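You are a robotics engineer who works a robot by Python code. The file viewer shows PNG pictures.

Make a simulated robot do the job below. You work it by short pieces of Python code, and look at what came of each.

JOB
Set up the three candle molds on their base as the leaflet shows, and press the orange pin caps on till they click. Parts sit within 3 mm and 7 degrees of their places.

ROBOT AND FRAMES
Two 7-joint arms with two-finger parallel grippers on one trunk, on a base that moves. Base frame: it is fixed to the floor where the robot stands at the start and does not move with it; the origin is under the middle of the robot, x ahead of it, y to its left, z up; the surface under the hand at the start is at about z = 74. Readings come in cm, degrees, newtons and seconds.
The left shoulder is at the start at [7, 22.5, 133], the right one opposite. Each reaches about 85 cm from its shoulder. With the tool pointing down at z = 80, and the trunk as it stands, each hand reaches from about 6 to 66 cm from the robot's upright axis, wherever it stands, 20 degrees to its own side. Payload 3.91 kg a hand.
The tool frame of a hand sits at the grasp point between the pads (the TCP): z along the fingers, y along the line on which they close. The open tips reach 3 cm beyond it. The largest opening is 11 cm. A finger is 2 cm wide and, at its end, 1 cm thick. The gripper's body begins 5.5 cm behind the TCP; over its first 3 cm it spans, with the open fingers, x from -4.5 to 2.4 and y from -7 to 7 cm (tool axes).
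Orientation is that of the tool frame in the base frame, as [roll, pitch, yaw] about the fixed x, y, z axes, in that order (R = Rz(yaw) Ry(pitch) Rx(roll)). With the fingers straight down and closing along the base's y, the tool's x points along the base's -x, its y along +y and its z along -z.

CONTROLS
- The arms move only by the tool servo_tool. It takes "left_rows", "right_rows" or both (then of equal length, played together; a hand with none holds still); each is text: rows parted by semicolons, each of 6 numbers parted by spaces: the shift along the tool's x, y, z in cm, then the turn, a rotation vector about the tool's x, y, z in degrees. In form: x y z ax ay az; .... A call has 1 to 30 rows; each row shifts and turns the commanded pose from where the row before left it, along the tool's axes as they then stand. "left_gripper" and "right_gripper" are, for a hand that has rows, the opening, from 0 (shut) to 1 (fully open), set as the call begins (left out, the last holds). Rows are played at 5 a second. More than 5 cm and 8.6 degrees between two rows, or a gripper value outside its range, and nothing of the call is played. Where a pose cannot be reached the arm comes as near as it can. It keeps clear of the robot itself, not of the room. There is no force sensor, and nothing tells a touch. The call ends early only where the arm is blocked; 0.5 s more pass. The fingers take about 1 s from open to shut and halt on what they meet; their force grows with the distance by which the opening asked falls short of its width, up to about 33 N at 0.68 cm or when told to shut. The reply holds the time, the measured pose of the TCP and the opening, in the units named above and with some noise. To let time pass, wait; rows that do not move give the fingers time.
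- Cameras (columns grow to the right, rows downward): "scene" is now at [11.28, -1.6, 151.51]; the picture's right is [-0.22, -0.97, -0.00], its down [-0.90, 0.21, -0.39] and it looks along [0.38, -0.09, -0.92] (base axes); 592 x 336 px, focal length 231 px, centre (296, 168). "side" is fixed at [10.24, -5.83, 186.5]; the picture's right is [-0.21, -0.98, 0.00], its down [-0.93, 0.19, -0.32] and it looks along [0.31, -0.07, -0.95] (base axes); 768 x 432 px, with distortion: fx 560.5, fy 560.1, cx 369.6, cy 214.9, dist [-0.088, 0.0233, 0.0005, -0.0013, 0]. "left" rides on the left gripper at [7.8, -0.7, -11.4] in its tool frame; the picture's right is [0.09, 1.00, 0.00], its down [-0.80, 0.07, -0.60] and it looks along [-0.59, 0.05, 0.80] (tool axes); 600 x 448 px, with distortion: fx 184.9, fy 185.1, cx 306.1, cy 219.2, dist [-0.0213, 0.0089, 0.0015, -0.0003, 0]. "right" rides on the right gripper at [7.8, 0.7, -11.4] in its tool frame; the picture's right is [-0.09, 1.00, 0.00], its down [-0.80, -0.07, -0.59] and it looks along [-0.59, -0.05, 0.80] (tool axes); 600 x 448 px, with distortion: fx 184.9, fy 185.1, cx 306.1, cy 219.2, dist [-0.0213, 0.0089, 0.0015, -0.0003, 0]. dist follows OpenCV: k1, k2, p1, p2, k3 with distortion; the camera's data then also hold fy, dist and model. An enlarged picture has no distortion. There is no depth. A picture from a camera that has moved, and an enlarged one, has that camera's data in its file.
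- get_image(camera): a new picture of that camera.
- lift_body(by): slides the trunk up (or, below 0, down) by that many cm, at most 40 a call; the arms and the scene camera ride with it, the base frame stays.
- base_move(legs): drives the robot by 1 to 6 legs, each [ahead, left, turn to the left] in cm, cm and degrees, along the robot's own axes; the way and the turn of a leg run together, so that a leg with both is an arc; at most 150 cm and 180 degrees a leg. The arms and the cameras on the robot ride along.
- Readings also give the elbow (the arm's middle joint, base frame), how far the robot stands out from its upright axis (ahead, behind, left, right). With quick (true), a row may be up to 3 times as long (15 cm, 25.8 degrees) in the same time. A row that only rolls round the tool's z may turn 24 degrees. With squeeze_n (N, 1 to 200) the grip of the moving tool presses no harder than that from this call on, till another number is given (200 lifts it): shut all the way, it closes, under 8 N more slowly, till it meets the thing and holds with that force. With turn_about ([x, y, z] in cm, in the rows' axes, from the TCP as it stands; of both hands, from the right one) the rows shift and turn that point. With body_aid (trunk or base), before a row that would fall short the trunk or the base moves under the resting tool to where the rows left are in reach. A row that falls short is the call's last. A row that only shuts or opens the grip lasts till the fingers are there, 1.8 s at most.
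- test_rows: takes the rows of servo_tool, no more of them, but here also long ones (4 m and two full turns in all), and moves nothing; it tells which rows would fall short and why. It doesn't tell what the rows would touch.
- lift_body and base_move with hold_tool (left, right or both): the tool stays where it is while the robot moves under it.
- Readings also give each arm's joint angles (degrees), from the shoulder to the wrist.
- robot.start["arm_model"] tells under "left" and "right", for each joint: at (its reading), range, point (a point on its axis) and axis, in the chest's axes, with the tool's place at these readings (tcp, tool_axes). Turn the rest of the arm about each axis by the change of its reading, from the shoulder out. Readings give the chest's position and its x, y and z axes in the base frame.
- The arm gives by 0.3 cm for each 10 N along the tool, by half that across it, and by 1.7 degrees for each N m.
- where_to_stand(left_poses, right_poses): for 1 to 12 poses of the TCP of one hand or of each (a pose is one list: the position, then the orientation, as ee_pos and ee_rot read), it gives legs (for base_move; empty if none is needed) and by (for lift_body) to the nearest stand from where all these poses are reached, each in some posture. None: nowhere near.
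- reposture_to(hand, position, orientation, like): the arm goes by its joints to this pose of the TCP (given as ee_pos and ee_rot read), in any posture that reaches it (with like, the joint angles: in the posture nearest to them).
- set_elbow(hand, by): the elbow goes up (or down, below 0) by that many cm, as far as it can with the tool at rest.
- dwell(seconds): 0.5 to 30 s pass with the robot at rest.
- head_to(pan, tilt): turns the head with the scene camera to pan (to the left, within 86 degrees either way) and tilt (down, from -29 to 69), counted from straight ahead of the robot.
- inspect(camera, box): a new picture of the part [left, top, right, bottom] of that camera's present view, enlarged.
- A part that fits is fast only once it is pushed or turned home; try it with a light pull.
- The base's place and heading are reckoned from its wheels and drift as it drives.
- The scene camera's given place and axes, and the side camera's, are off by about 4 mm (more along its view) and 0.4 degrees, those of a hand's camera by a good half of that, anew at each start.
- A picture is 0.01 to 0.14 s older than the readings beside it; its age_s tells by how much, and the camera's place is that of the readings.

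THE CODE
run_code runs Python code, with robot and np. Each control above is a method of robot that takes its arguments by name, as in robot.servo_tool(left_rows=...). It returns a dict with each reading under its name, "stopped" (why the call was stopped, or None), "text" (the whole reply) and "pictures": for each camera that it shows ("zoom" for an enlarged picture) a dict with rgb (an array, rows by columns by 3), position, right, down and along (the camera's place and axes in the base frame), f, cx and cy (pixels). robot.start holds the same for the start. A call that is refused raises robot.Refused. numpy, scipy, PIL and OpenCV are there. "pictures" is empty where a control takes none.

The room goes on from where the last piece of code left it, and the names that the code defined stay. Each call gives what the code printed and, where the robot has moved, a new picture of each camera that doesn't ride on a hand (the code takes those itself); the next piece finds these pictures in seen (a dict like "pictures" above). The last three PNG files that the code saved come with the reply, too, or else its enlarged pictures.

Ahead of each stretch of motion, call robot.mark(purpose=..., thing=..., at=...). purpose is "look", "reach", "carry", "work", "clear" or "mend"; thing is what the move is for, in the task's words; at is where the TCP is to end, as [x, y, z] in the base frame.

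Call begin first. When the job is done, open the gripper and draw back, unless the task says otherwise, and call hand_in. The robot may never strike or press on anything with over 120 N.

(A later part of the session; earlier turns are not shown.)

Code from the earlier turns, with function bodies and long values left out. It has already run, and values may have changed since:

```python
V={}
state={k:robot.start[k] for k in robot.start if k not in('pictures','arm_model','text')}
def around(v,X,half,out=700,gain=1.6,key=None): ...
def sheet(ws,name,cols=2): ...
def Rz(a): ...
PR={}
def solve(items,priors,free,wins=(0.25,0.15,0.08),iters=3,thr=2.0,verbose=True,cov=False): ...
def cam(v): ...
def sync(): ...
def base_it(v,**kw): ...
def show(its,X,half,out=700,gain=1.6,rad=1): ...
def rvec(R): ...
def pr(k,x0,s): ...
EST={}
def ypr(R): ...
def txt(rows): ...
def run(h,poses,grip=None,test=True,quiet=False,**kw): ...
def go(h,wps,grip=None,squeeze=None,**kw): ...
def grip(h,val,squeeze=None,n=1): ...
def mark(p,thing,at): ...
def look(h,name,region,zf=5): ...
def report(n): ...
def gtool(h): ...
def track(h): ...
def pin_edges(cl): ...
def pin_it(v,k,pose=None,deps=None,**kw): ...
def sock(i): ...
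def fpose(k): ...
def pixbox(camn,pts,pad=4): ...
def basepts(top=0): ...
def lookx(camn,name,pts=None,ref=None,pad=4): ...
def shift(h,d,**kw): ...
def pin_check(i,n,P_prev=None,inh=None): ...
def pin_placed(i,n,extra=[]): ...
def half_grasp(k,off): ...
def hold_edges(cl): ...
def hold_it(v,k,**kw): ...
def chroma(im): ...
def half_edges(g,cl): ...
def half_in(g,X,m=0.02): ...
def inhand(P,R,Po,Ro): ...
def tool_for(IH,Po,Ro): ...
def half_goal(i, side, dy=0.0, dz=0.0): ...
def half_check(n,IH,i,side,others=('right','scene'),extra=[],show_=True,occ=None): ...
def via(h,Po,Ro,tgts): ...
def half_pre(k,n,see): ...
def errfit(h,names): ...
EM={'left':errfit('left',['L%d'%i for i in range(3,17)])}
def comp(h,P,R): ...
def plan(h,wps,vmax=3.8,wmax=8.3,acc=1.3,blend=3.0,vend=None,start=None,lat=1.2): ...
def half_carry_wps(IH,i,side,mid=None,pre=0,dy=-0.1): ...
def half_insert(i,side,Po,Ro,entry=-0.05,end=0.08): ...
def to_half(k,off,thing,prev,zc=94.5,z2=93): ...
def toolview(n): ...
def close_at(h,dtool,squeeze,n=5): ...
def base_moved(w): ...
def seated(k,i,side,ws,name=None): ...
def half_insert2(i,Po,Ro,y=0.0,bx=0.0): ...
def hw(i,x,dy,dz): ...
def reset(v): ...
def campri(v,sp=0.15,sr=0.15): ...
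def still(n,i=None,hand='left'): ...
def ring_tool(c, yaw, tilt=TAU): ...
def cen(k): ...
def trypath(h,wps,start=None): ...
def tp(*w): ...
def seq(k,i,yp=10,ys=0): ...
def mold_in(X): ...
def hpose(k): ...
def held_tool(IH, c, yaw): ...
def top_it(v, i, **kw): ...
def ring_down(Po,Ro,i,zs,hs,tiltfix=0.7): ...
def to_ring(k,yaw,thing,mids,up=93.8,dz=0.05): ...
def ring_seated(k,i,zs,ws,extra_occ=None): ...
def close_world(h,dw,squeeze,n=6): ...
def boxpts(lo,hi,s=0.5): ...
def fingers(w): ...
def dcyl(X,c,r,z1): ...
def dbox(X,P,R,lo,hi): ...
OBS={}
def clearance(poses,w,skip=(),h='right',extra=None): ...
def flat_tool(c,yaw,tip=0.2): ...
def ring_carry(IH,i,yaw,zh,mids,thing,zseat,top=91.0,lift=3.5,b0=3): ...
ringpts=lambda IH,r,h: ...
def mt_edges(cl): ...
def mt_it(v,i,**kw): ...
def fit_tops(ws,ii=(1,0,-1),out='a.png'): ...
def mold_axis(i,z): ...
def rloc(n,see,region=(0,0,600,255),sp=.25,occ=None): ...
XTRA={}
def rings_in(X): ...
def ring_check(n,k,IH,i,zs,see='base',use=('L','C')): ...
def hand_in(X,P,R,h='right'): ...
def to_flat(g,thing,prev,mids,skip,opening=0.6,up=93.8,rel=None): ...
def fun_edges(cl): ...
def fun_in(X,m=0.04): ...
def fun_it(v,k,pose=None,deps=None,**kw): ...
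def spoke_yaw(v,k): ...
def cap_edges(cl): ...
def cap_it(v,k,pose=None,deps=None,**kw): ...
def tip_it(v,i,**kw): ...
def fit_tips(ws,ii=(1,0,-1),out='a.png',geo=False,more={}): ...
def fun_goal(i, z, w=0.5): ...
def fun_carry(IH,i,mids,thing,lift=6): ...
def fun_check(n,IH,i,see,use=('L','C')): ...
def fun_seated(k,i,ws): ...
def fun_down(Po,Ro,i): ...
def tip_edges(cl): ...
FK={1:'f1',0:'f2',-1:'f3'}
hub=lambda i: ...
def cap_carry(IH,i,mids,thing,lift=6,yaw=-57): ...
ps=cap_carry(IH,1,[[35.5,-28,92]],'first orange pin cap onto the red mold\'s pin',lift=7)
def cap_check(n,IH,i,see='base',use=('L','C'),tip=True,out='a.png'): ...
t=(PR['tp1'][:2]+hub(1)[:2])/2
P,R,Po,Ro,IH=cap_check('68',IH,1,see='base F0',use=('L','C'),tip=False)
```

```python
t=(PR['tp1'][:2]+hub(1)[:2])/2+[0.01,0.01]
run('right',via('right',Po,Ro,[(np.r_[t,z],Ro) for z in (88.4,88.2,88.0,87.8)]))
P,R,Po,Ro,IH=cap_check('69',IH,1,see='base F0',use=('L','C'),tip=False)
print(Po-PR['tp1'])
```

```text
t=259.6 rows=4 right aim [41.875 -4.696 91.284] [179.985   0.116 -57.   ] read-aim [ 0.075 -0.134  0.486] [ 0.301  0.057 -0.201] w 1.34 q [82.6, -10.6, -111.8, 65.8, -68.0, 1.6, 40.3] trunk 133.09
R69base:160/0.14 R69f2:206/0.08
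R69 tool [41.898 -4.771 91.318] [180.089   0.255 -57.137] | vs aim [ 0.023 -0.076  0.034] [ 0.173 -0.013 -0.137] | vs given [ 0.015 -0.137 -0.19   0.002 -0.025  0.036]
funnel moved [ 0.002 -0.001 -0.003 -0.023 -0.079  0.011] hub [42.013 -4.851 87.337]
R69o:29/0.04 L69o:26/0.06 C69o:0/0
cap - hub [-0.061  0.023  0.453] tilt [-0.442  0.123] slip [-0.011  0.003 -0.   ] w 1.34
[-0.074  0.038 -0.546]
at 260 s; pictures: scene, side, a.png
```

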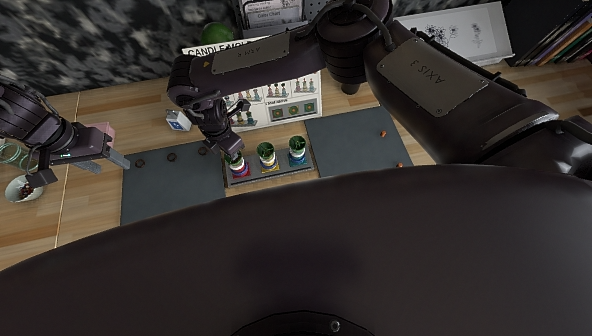

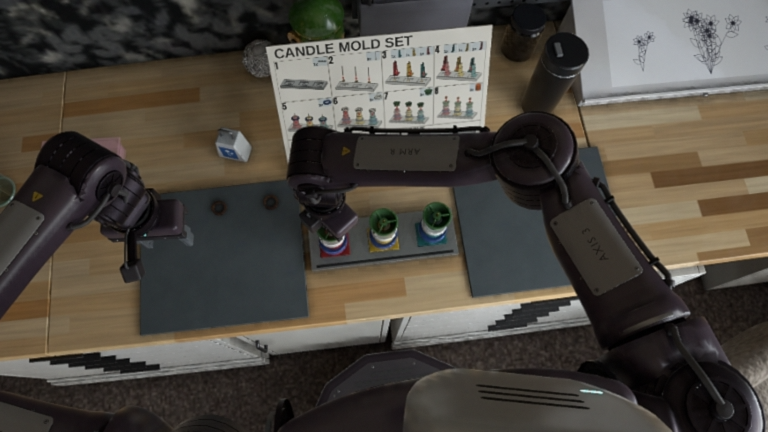

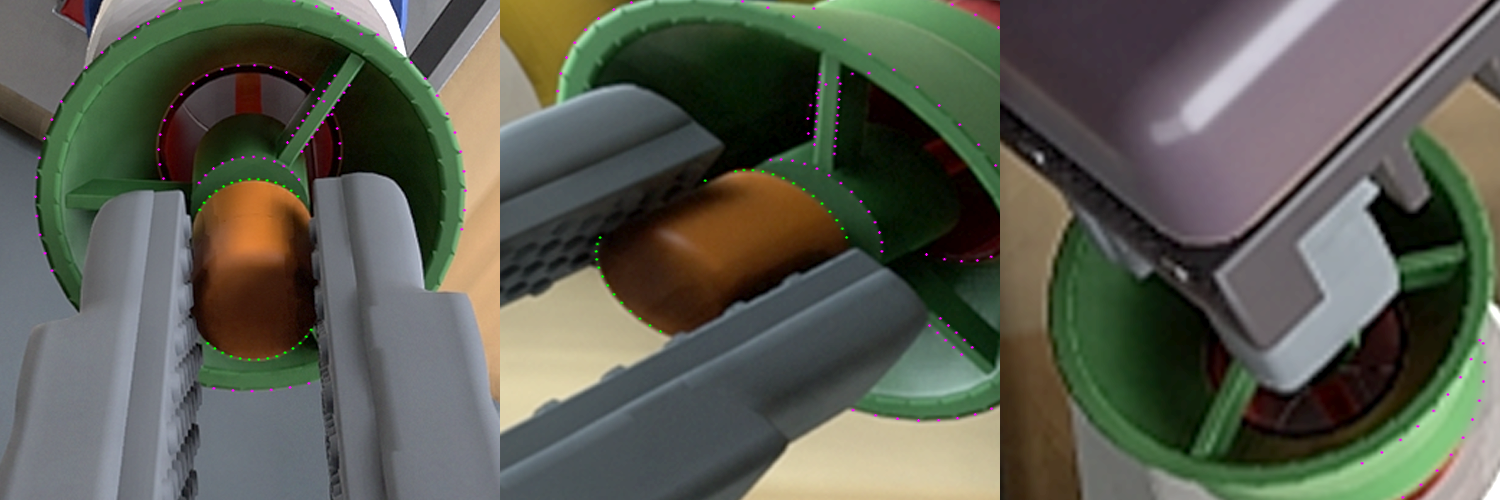

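```python
t=hub(1)[:2]+[-0.01,0.0]
run('right',via('right',Po,Ro,[(np.r_[t,z],Ro) for z in (87.6,87.4,87.2,87.04,87.04)]))
P,R,Po,Ro,IH=cap_check('70',IH,1,see='base F0',use=('L','C'),tip=False)
print(Po-PR['tp1'])
```

```text
t=260.7 rows=5 right aim [41.925 -4.719 90.533] [179.985   0.116 -57.   ] read-aim [-0.075  0.009  0.657] [ 0.355 -0.027 -0.201] w 1.34 q [82.1, -11.0, -112.2, 64.7, -67.6, 1.6, 39.8] trunk 133.19
R70base:160/0.14 R70f2:200/0.08
R70 tool [41.957 -4.755 90.908] [180.131   0.211 -57.141] | vs aim [ 0.031 -0.036  0.375] [ 0.159 -0.071 -0.142] | vs given [-0.034 -0.088 -0.254  0.008 -0.053  0.048]
funnel moved [ 0.015  0.014  0.002  0.017 -0.042  0.073] hub [42.026 -4.838 87.339]
R70o:29/0.06 L70o:29/0.08 C70o:0/0
cap - hub [-0.008  0.021  0.039] tilt [-0.927 -0.078] slip [ 0.005 -0.001  0.002] w 1.34
[-0.008  0.049 -0.958]
at 261 s; pictures: scene, side, a.png
```

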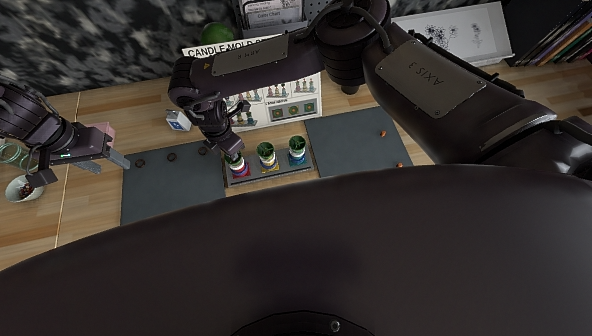

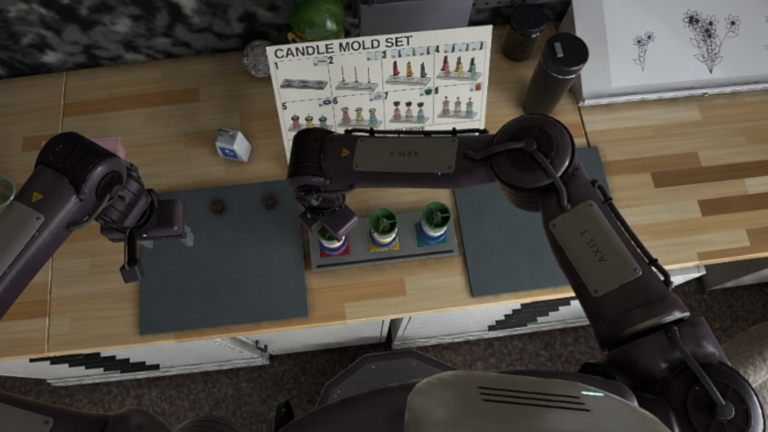

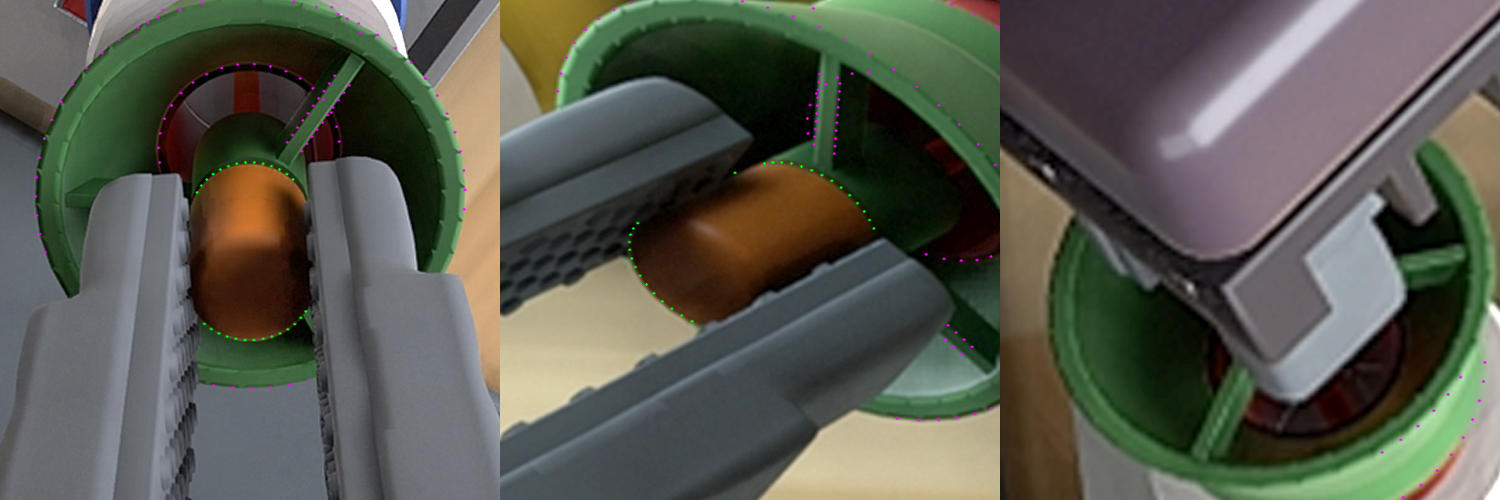

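```python
P0,R0=EST['right']
run('right',[(P0+[0,0,-.2],R0),(P0+[0,0,-.4],R0),(P0+[0,0,-.4],R0)])
P,R,Po,Ro,IH=cap_check('71',IH,1,see='base F0',use=('L','C'),tip=False)
print(Po-PR['tp1'])
print({k:np.round(v,3).tolist() for k,v in PR.items() if k.startswith('g')})
```

```text
t=261.4 rows=3 right aim [41.925 -4.719 90.133] [179.985   0.116 -57.   ] read-aim [-0.055  0.049  1.047] [ 0.271 -0.081 -0.201] w 1.34 q [82.0, -11.2, -112.2, 64.2, -67.5, 1.7, 39.6] trunk 133.19
R71base:160/0.15 R71f2:202/0.09
R71 tool [41.97  -4.715 90.896] [180.22    0.203 -57.125] | vs aim [0.045 0.004 0.763] [ 0.201 -0.15  -0.126] | vs given [-0.032 -0.09  -0.255  0.029 -0.062  0.051]
funnel moved [ 0.006  0.007  0.016 -0.007  0.022 -0.002] hub [42.033 -4.831 87.355]
R71o:29/0.06 L71o:27/0.07 C71o:0/0
cap - hub [0.01  0.049 0.035] tilt [-0.628 -0.438] slip [ 0.01  -0.001 -0.024] w 1.34
[ 0.016  0.084 -0.947]
{'gb': [4.974, 15.001, -4.564, -3.973, 13.996, 2.549, 3.058, 9.998, 0.81, 1.129, 0.046], 'gh': [2.491, 2.976, 1.049, 1.149, 2.347, 1.998, 1.644, 3.425, 7.423, 10.507, 0.12, 0.166, -0.016, 0.146], 'gb_': [2.806, 2.045, 1.22, 0.147], 'gw_': [2.469, 1.688, 1.201, 0.119], 'gp': [0.188, 13.9, 1.586, 1.13, 0.595], 'gd': [1.082, 0.491, 13.658, 0.089], 'gf': [2.695, 2.636, 0.756, 2.635, 0.258, 0.107, 2.535, 1.24, 0.841, 2.04], 'gc': [0.767, 1.766, 0.102], 'gt': [0.36, 0.08]}
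at 261 s; pictures: scene, side, a.png
```

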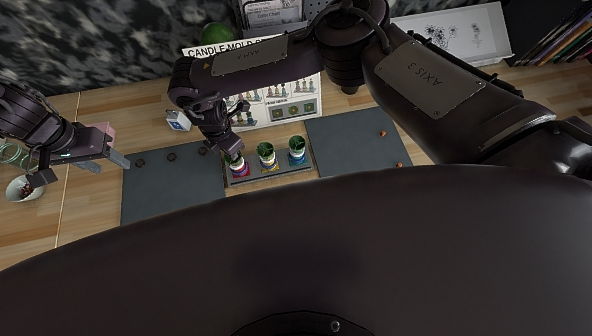

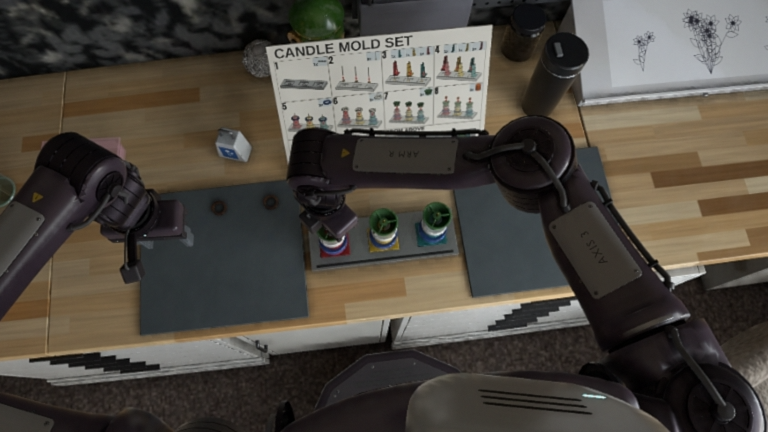

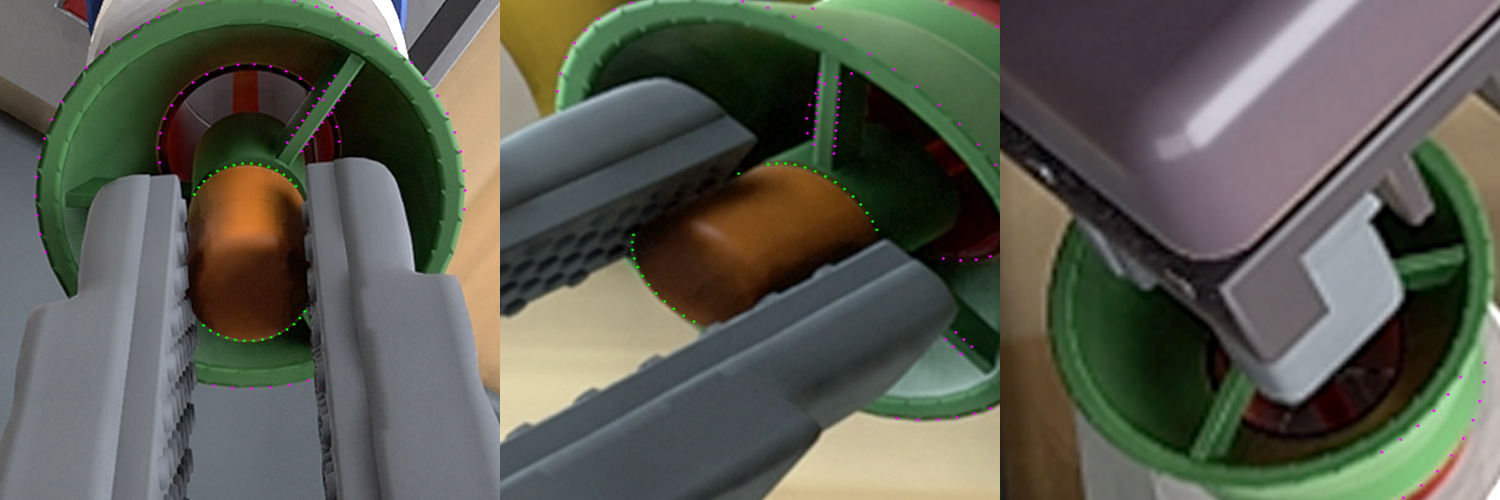

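```python
P0,R0=EST['right'];s_home=PR['sf1'].copy()
mark('work','orange pin cap (red mold): light pull',[P0[0],P0[1],91.17])
run('right',[(np.r_[P0[:2],z],R0) for z in (90.55,90.9,91.17)])
P,R,Po,Ro,IH=cap_check('72',IH,1,see='base F0',use=('L','C'),tip=False)
print(Po-PR['tp1'],PR['sf1']-s_home)
```

```text
t=262.4 rows=3 right aim [41.925 -4.719 91.17 ] [179.985   0.116 -57.   ] read-aim [-0.005 -0.141  0.25 ] [ 0.163  0.087 -0.2  ] w 1.34 q [82.3, -10.6, -111.8, 65.3, -68.0, 1.5, 40.0] trunk 133.08
R72base:164/0.14 R72f2:204/0.08
R72 tool [41.972 -4.809 91.137] [180.056   0.246 -57.134] | vs aim [ 0.047 -0.091 -0.033] [ 0.148  0.011 -0.134] | vs given [-0.037 -0.134 -0.224 -0.005 -0.09   0.074]
funnel moved [ 0.008  0.012 -0.002 -0.048  0.04  -0.097] hub [42.042 -4.818 87.353]
R72o:28/0.06 L72o:28/0.07 C72o:0/0
cap - hub [-0.011 -0.061  0.278] tilt [-0.5    0.118] slip [-0.004  0.002 -0.001] w 1.34
[ 0.005 -0.012 -0.705] [ 0.008  0.012 -0.002 -0.048  0.04  -0.097]
at 262 s; pictures: scene, side, a.png
```

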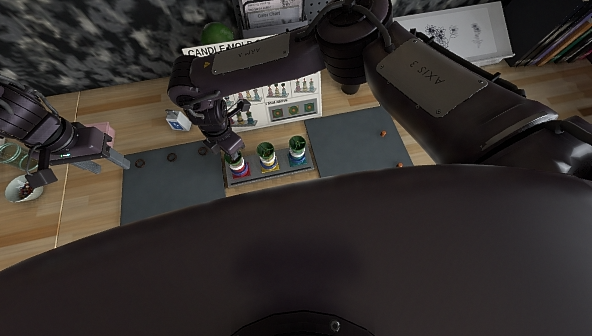

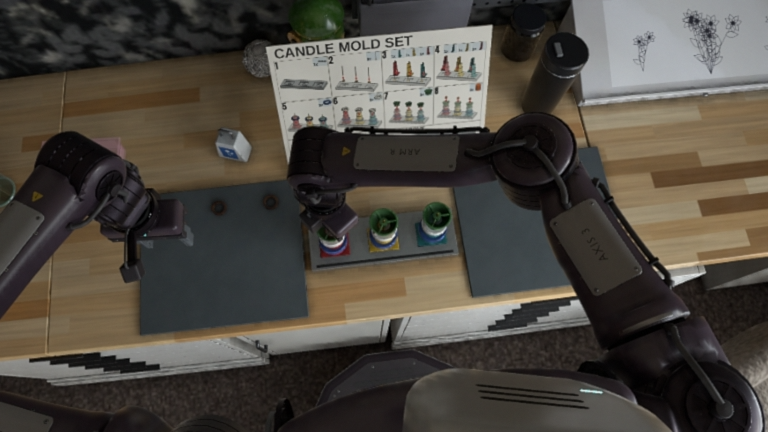

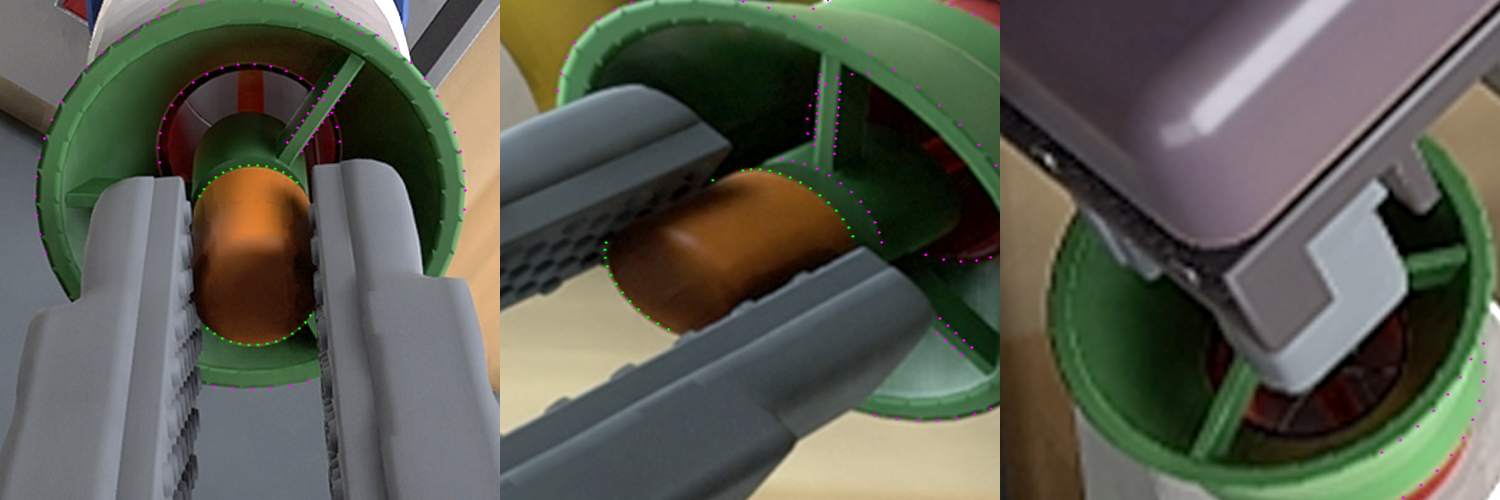

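```python
P0,R0=EST['right']
mark('work','orange pin cap (red mold): press home',[P0[0],P0[1],90.9])
run('right',[(np.r_[P0[:2],90.9],R0)])
P,R,Po,Ro,IH=cap_check('73',IH,1,see='base F0',use=('L','C'),tip=False)
print(Po-PR['tp1'],PR['sf1']-s_home)
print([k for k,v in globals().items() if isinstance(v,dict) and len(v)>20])
```

```text
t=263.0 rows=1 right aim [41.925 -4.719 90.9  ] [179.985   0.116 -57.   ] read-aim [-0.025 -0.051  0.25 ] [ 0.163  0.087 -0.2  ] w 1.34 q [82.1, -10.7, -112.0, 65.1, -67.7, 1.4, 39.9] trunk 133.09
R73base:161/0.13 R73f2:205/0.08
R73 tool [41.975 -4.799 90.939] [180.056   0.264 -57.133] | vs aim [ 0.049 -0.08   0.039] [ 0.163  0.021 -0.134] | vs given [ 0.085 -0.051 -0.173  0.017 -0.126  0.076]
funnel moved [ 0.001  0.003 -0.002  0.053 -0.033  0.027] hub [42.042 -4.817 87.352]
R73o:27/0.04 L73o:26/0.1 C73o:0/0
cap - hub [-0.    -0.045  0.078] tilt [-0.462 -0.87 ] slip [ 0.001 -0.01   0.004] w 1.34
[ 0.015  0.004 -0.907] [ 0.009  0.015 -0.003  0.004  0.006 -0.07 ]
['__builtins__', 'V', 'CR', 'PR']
at 263 s; pictures: scene, side, a.png
```

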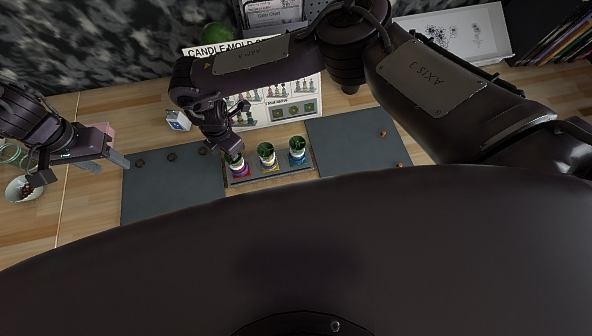

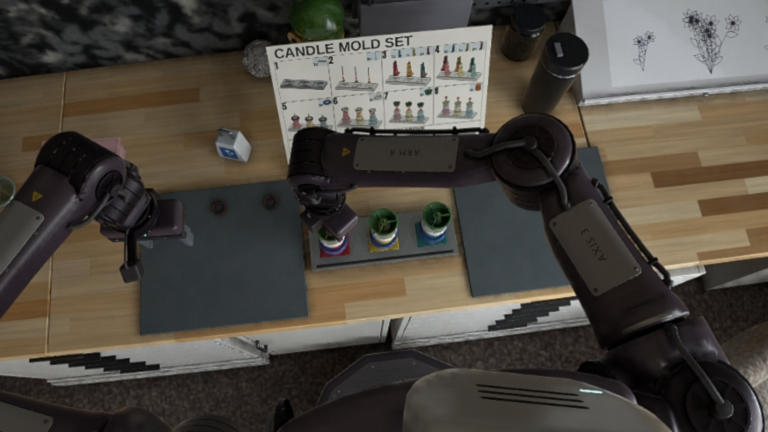

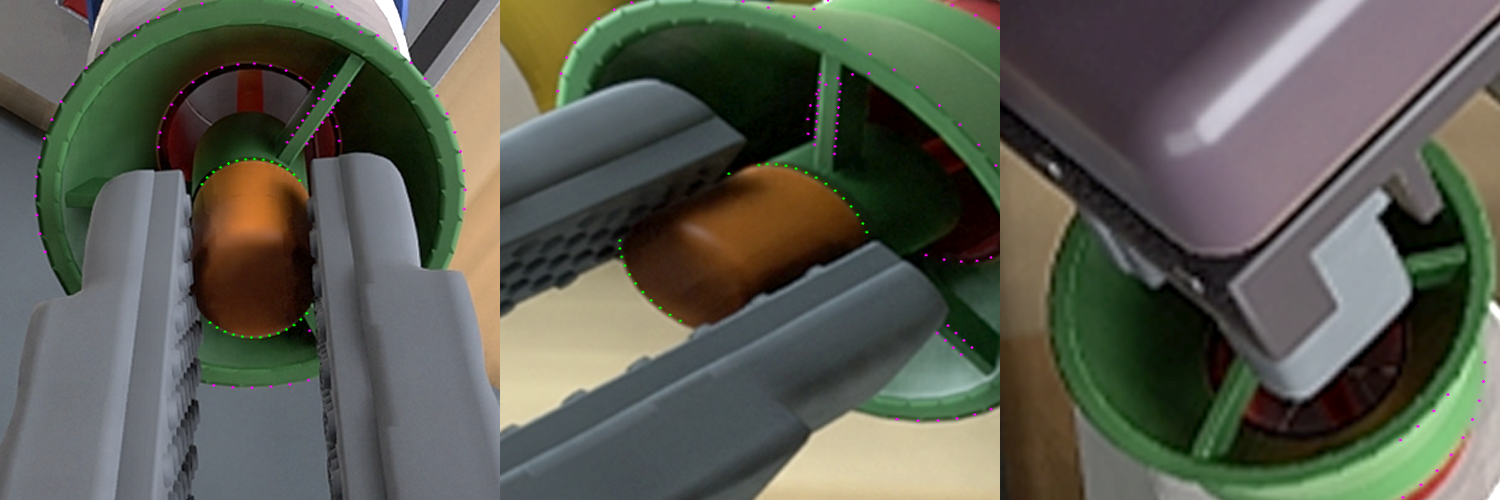

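```python
ws=[]
for n in ('L24','L25','L26','L27','L28','L29'):
    v=dict(V[n]);v['C'],v['R']=cam(v)
    ws.append(around(v,sock(1 if n in('L24',) else 0)+[0,0,1.5],4,500,2))
sheet(ws,'a.png',3)
ws=[]
for n,X in (('L0',[53.26,-8.03,76]),('L1',[38.64,27.87,76]),('L22',[33.69,20.43,76]),('L23',[38.64,27.87,76]),('L21',[38.64,27.87,76]),('L20',[47.99,33.69,76])):
    v=dict(V[n]);v['C'],v['R']=cam(v)
    ws.append(around(v,np.array(X,float),8,500,2))
sheet(ws,'b.png',3)
```

```text
at 263 s; pictures: a.png, b.png
```

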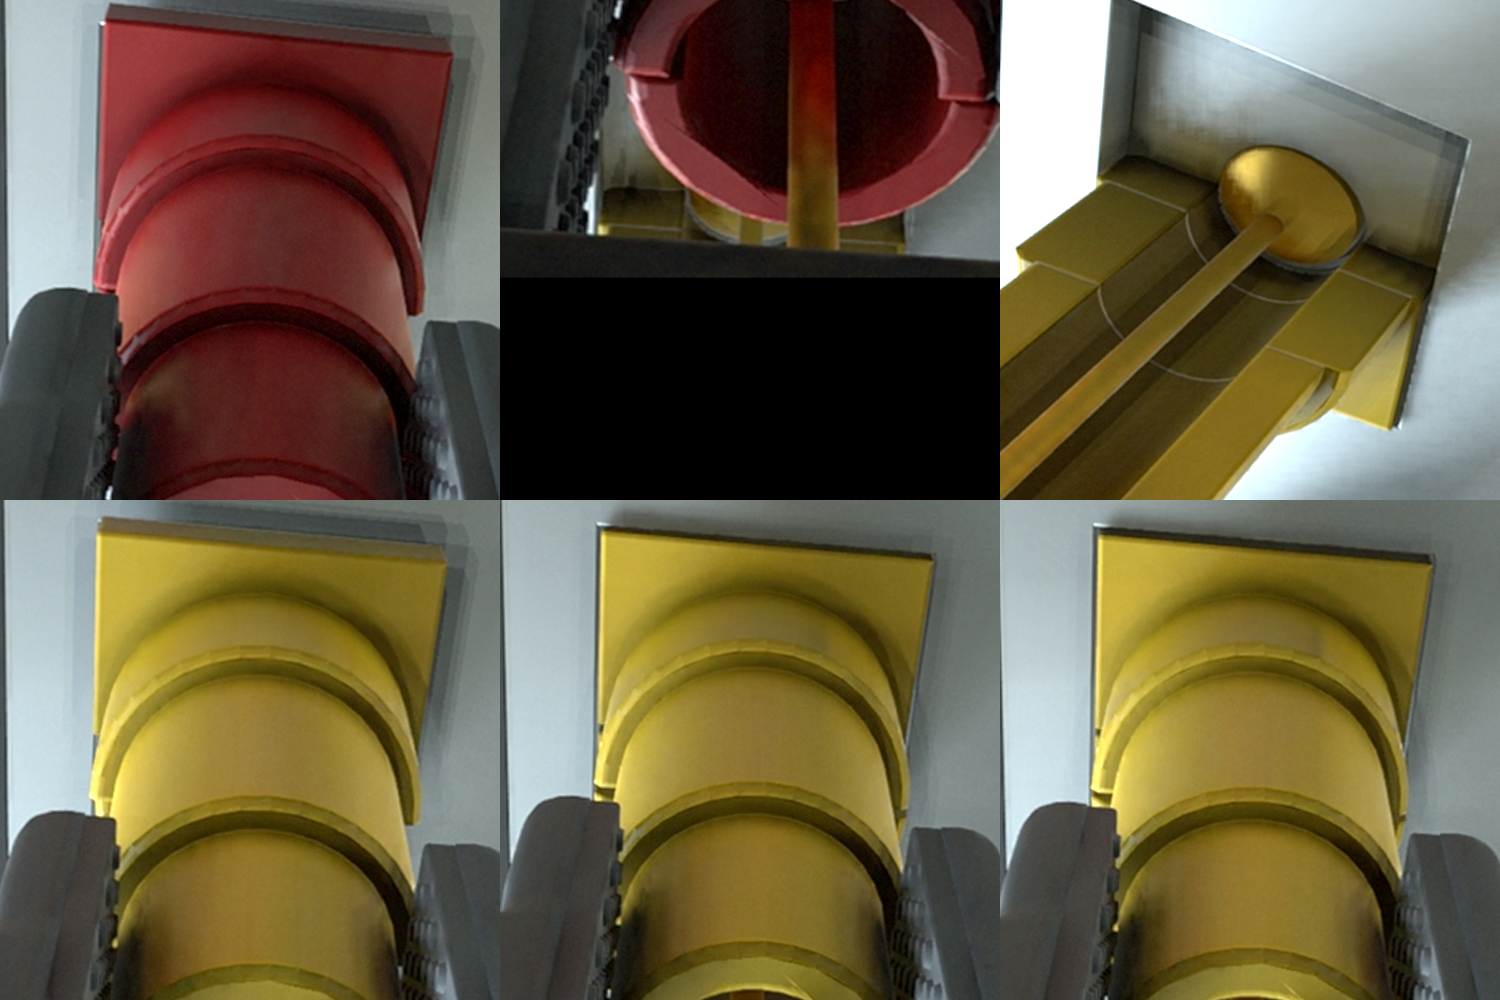

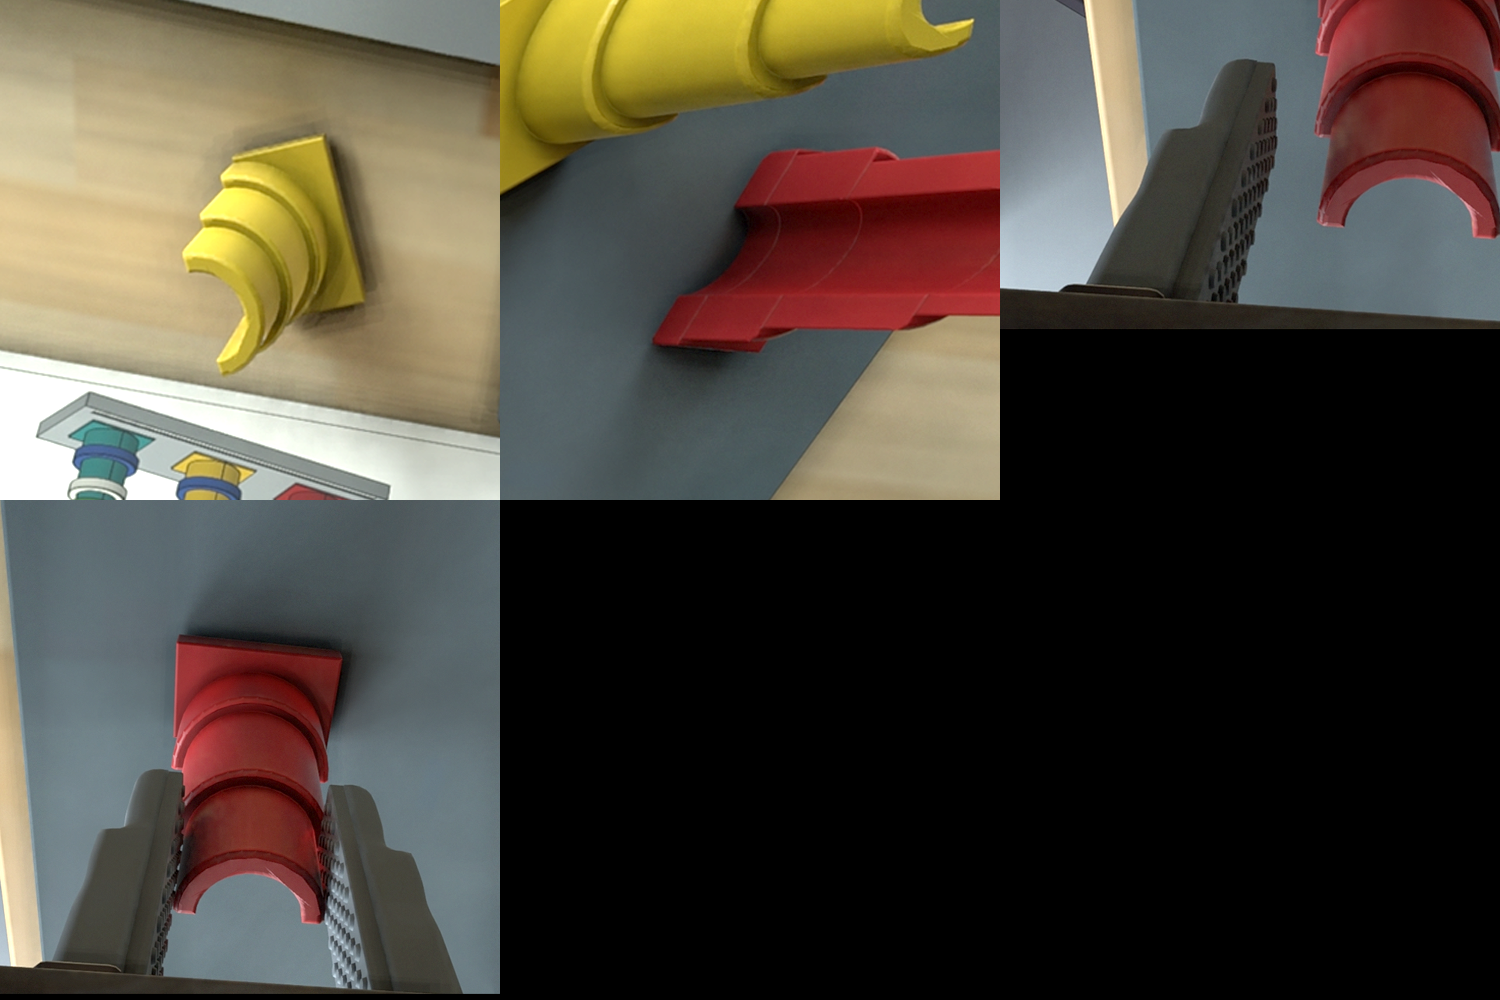

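```python
P0,R0=EST['right']
run('right',[(np.r_[P0[0],P0[1]+dy,z],R0) for dy,z in ((0,90.55),(-.02,90.2),(-.05,89.87),(-.05,89.87))])
P,R,Po,Ro,IH=cap_check('74',IH,1,see='base F0',use=('L','C'),tip=False)
print(Po-PR['tp1'],PR['sf1']-s_home)
```

```text
t=263.9 rows=4 right aim [41.925 -4.769 89.87 ] [179.985   0.116 -57.   ] read-aim [0.125 0.029 1.22 ] [ 0.355 -0.027 -0.301] w 1.34 q [81.8, -11.3, -112.1, 63.8, -67.6, 1.7, 39.2] trunk 133.22
R74base:161/0.15 R74f2:204/0.09
R74 tool [42.073 -4.696 90.879] [180.277   0.241 -57.116] | vs aim [0.148 0.073 1.009] [ 0.264 -0.177 -0.117] | vs given [ 0.011 -0.002 -0.231  0.    -0.063  0.091]
funnel moved [ 0.021  0.02  -0.01  -0.013  0.071  0.216] hub [42.067 -4.796 87.342]
R74o:27/0.03 L74o:25/0.06 C74o:0/0
cap - hub [0.062 0.032 0.027] tilt [-0.932 -0.486] slip [-0.004  0.026  0.002] w 1.34
[ 0.102  0.102 -0.968] [ 0.03   0.035 -0.013 -0.009  0.077  0.147]
at 264 s; pictures: scene, side, a.png
```

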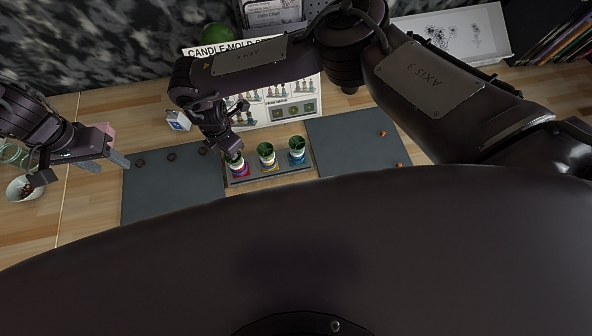

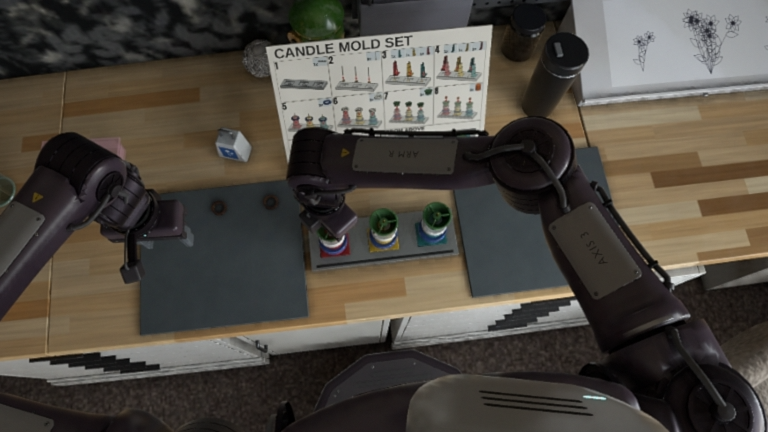

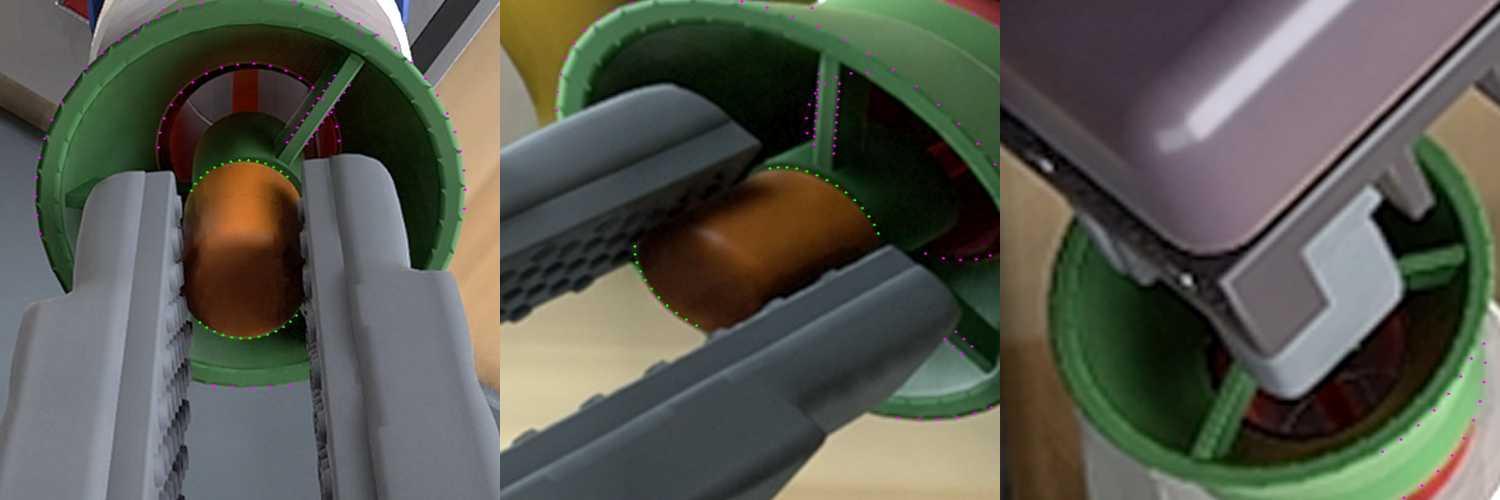

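```python
P0,R0=EST['right']
mark('clear','orange pin cap (red mold)',[P0[0],P0[1],94])
run('right',[(np.array([41.925,-4.74,90.4]),R0),(np.array([41.93,-4.72,90.85]),R0)])
OBS['cap1']=[(c[0],)+tuple(c[1:]) for c in OBS['c3']] if False else OBS.get('cap1',None)
if OBS['cap1'] is None: del OBS['cap1']
print({k:v for k,v in OBS.items()})
EM['right']=np.array([-0.17,-0.08,-0.14,0,0])
g=flat_tool(cen('c3'),-57,0.45);print(g[0])
ps=to_flat(g,'orange pin cap (for the yellow mold)','orange pin cap (red mold)',[((41.0,-32,94.2),None)],('c3',),opening=0.3,up=94.2)
print(len(ps),np.array([p for p,_ in ps]).round(1).tolist())
```

```text
t=265.1 rows=2 right aim [41.93 -4.72 90.85] [179.985   0.116 -57.   ] read-aim [0.01 0.01 0.29] [ 0.301  0.057 -0.301] w 1.34 q [82.0, -10.6, -111.8, 65.2, -67.8, 1.1, 39.8] trunk 133.18
{'pin1': [(array([42.059, -4.794, 75.027]), 0.25, 88.35)], 'mold1': [(array([42.059, -4.794, 75.027]), 1.7, 85.6), (array([42.059, -4.794, 75.027]), 2.05, 82.5), (array([42.059, -4.794, 75.027]), 2.85, 79.7), (array([42.059, -4.794, 75.027]), 2.5, 83.7)], 'pin0': [(array([ 41.211, -14.758,  75.027]), 0.25, 88.35)], 'mold0': [(array([ 41.211, -14.758,  75.027]), 1.7, 85.6), (array([ 41.211, -14.758,  75.027]), 2.05, 82.5), (array([ 41.211, -14.758,  75.027]), 2.85, 79.7), (array([ 41.211, -14.758,  75.027]), 2.5, 83.7)], 'pin-1': [(array([ 40.363, -24.722,  75.027]), 0.25, 88.35)], 'mold-1': [(array([ 40.363, -24.722,  75.027]), 1.7, 85.6), (array([ 40.363, -24.722,  75.027]), 2.05, 82.5), (array([ 40.363, -24.722,  75.027]), 2.85, 79.7), (array([ 40.363, -24.722,  75.027]), 2.5, 83.7)], 'c1': [(array([ 34.899, -38.207,  74.526]), 0.85, 76.4)], 'c2': [(array([ 26.955, -58.387,  74.526]), 0.85, 76.4)], 'c3': [(array([ 40.574, -58.746,  74.526]), 0.85, 76.4)], 'thermos':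 [(array([ 66.035, -57.157,  74.   ]), 4.5, 101)], 'fun1': [(array([42.059, -4.794, 75.027]), 2.75, 87.45)], 'fun0': [(array([ 41.211, -14.758,  75.027]), 2.75, 87.45)], 'fun-1': [(array([ 40.363, -24.722,  75.027]), 2.75, 87.45)]}
[ 40.574 -58.746  77.976]
t=265.8 rows=1 right aim [41.93 -4.72 90.85] [179.985   0.116 -57.   ] read-aim [ 0.08 -0.23  0.36] [ 0.301  0.057 -0.301] w 3.28 q [82.0, -10.5, -111.7, 65.2, -67.8, 1.2, 39.8] trunk 133.19
clearance {'matR': (0.59, 18), 'pin1': (1.25, 0), 'fun1': (2.07, 0), 'pin-1': (2.85, 4), 'pin0': (2.87, 2)}
22 [[41.9, -4.7, 91.6], [41.9, -4.9, 93.2], [41.9, -5.9, 94.1], [41.8, -8.1, 94.2], [41.7, -11.5, 94.2], [41.6, -15.3, 94.2], [41.4, -19.1, 94.2], [41.3, -22.8, 94.2], [41.2, -26.6, 94.2], [41.1, -30.4, 94.0], [41.0, -34.1, 93.3], [40.9, -37.7, 92.0], [40.9, -41.2, 90.7], [40.9, -44.8, 89.4], [40.8, -48.3, 88.0], [40.8, -51.8, 86.7], [40.8, -55.2, 85.4], [40.8, -57.4, 84.1], [40.7, -58.5, 82.1], [40.7, -58.7, 79.8], [40.7, -58.7, 78.5], [40.7, -58.7, 78.1]]
at 266 s; pictures: scene, side
```

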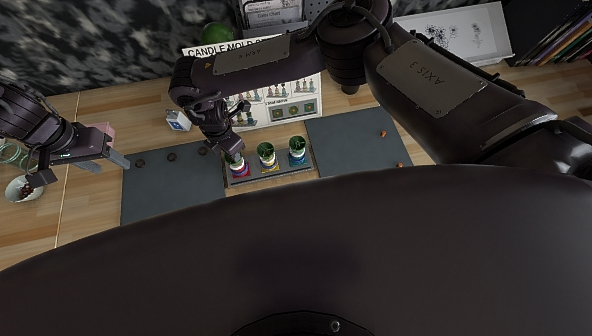

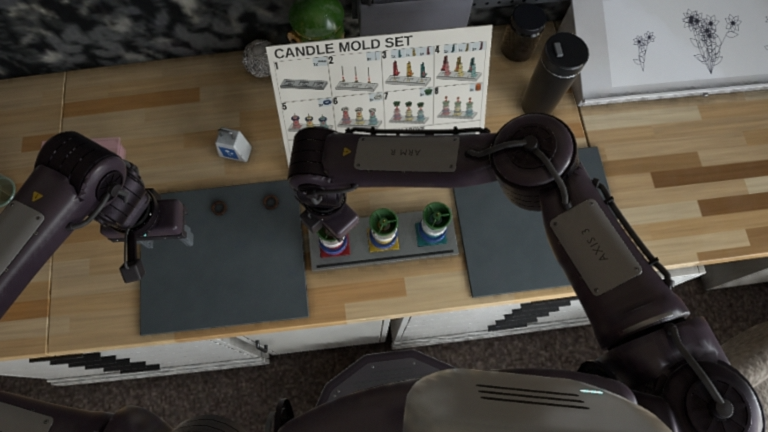

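```python
_=cap_check('75',IH,1,see='base F0',use=('L','C'),tip=False,out='b.png')
del OBS['c1']
OBS['cap1']=[(np.r_[hub(1)[:2],87.3],0.8,89.2)]
clearance(ps[1:],3.3,('c3',))
run('right',ps)
v,its,P,R=rloc('76','c3 c2 base')
print('cap in hand frame',R.T@(cen('c3')-P))
sheet([show(its,cen('c3')+[0,0,1],4,700,gain=2,rad=.8)],'a.png',1)
```

```text
R75base:160/0.14 R75f2:207/0.08
R75 tool [41.951 -4.86  90.942] [180.148   0.281 -57.148] | vs aim [ 0.021 -0.14   0.092] [ 0.227 -0.047 -0.148] | vs given [ 0.129 -0.038 -0.223 -0.006 -0.066  0.033]
funnel moved [-0.018 -0.028  0.003 -0.001 -0.118  0.093] hub [42.043 -4.823 87.344]
R75o:60/0.06 L75o:60/0.14 C75o:0/0
cap - hub [-0.026 -0.059  0.074] tilt [-0.949 -1.369] slip [-0.03  -0.041  0.013] w 3.28
clearance {'matR': (0.59, 20), 'cap1': (0.76, 0), 'pin1': (1.46, 0), 'fun1': (1.59, 0), 'pin-1': (2.85, 6), 'pin0': (2.87, 4)}
t=271.2 rows=22 right aim [ 40.744 -58.666  78.116] [180.   0. -57.] read-aim [-0.194 -0.044  0.074] [ 0.277 -0.059 -0.2  ] w 3.28 q [71.3, 48.4, -123.0, 60.8, -42.0, 9.7, -17.2] trunk 133.09
R76c3:60/0.05 R76c2:0/0 R76base:0/0
R76 tool [ 40.551 -58.735  78.061] [180.172   0.272 -57.149] | vs aim [-0.193 -0.069 -0.055] [ 0.322  0.004 -0.149] | vs given [-0.006 -0.192 -0.148 -0.001  0.006  0.001]
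cap in hand frame [ 0.038 -0.002  3.535]
at 271 s; pictures: scene, side, b.png, a.png
```

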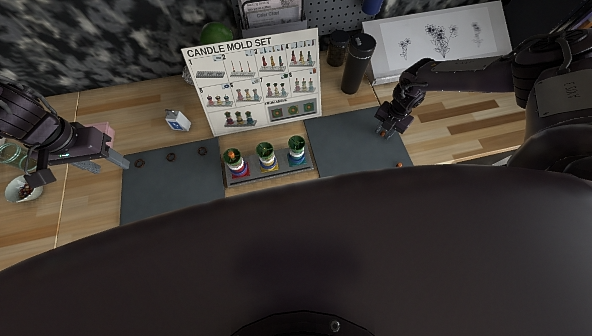

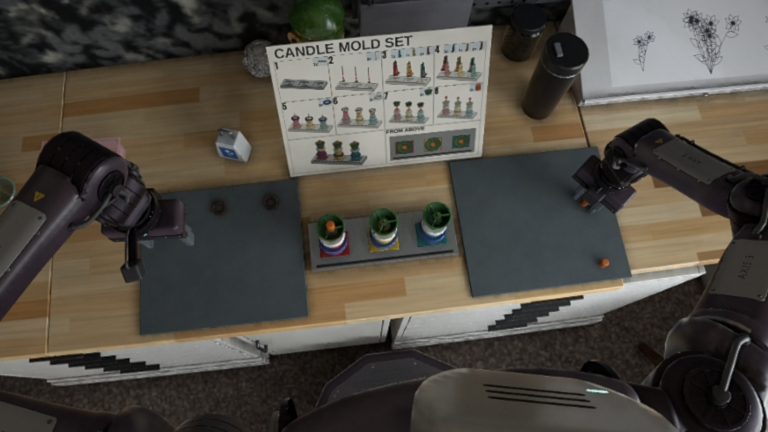

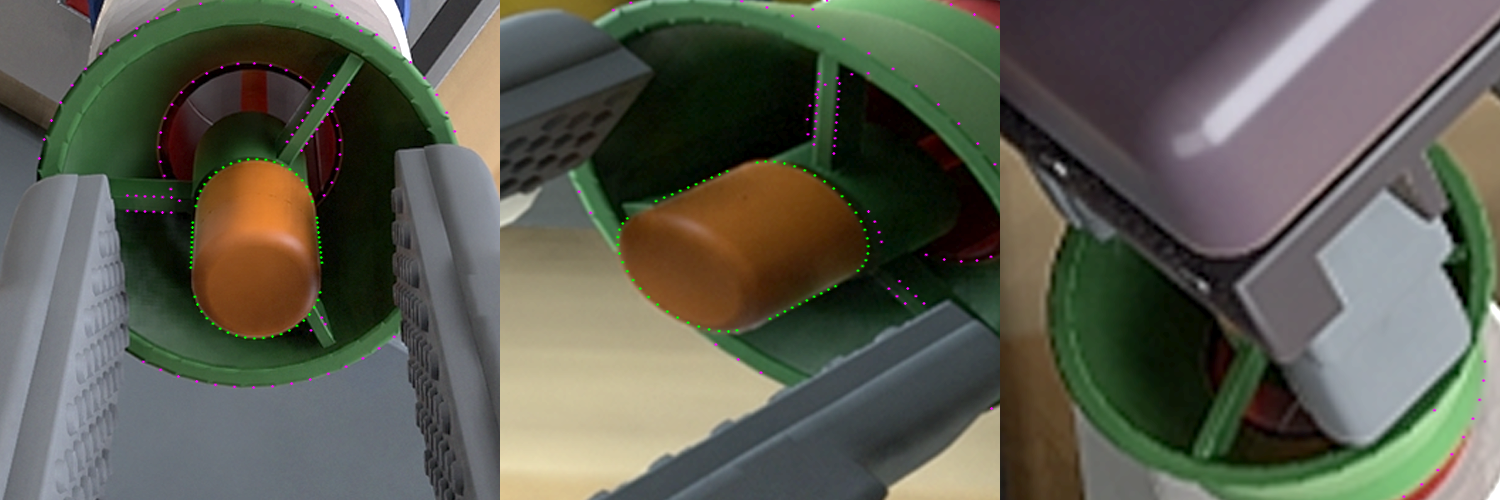

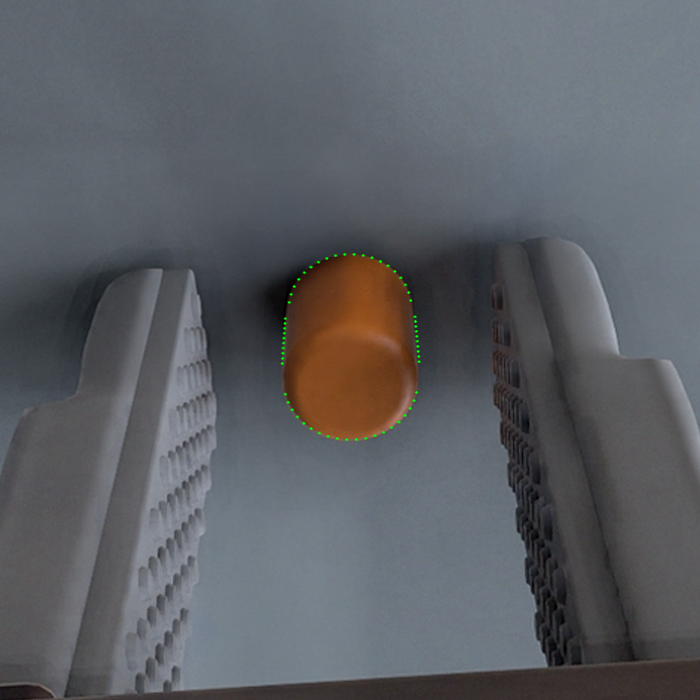

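```python
mark('reach','orange pin cap (for the yellow mold)',g[0])
grip('right',0.0,squeeze=200)
IH=inhand(P,R,cen('c3'),np.eye(3));IH[0][1]=-0.02
EM['right']=np.array([0.03,-0.08,0.03,0,0])
del OBS['c3']
ps=cap_carry(IH,0,[(40.9,-33,92)],'orange pin cap (for the yellow mold)')
print(len(ps))
```

```text
t=272.0 rows=1 right aim [ 40.744 -58.666  78.116] [180.   0. -57.] read-aim [-0.174 -0.024  0.094] [ 0.277 -0.059 -0.2  ] w 1.37 q [71.4, 48.3, -123.0, 60.7, -42.1, 9.8, -17.2] trunk 133.09
[[40.8, -58.7, 75.3], [40.8, -58.7, 77.1], [40.8, -58.0, 79.6], [40.8, -56.4, 81.4], [40.8, -53.6, 82.8], [40.8, -50.3, 84.3], [40.8, -46.9, 85.8], [40.9, -43.6, 87.3], [40.9, -40.2, 88.8], [40.9, -36.9, 90.3], [40.9, -33.4, 91.4], [40.9, -29.8, 91.9], [41.0, -26.1, 92.0], [41.0, -22.4, 92.0], [41.1, -18.9, 92.0], [41.1, -16.4, 92.0], [41.1, -15.1, 91.5], [41.1, -14.7, 90.2], [41.1, -14.7, 89.3], [41.1, -14.7, 88.9]]
clearance {'matR': (0.38, 0)}
20
at 272 s; pictures: scene, side
```

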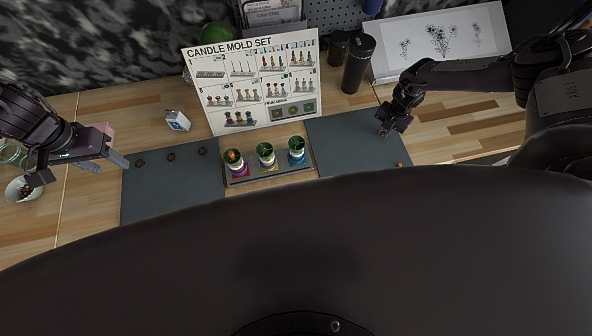

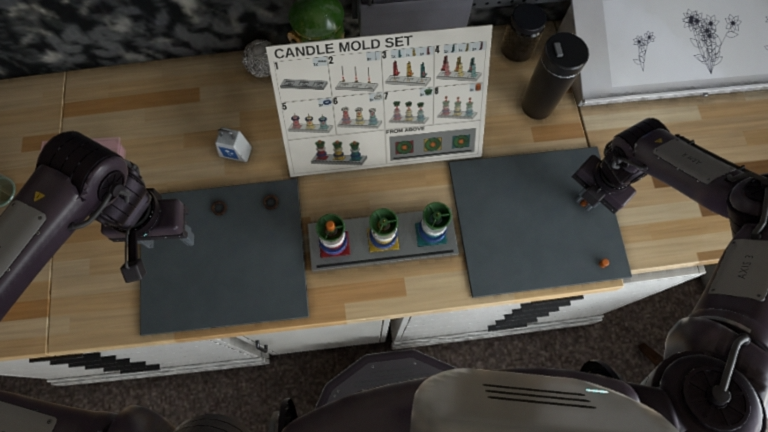

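```python
print(list(XTRA.keys()))
run('right',ps)
P,R,Po,Ro,IH=cap_check('77',IH,0,see='base F-1' if 'F-1' in XTRA else 'base',use=('L','C'),tip=True)
```

```text
['c1', 'c2', 'c3', 'f1', 'f2', 'f3', 'F1', 'F0', 'F-1']
t=276.9 rows=20 right aim [ 41.092 -14.67   92.405] [180.172   0.272 -57.   ] read-aim [-0.062  0.     0.245] [ 0.345  0.071 -0.201] w 1.36 q [82.8, 9.9, -107.6, 85.3, -69.8, -5.5, 37.7] trunk 133.24
R77base:185/0.14 R77f3:206/0.08
R77 tool [ 41.02  -14.708  92.389] [180.389   0.355 -57.142] | vs aim [-0.072 -0.038 -0.016] [ 0.187 -0.137 -0.143] | vs given [ 0.078 -0.099 -0.3   -0.087 -0.066  0.014]
funnel moved [-0.004 -0.024  0.017 -0.662 -0.07  -0.303] hub [ 41.151 -14.7    87.366]
R77o:28/0.04 L77o:34/0.26 C77o:0/0
R77tp0:0/0 L77tp0:26/0.16 C77tp0:0/0
pin - hub [ 0.    -0.04   0.984] cap - pin [-0.055 -0.028  0.601]
cap - hub [-0.055 -0.068  1.586] tilt [-0.17   0.552] slip [ 0.074  0.011 -0.098] w 1.36
at 277 s; pictures: scene, side, a.png
```

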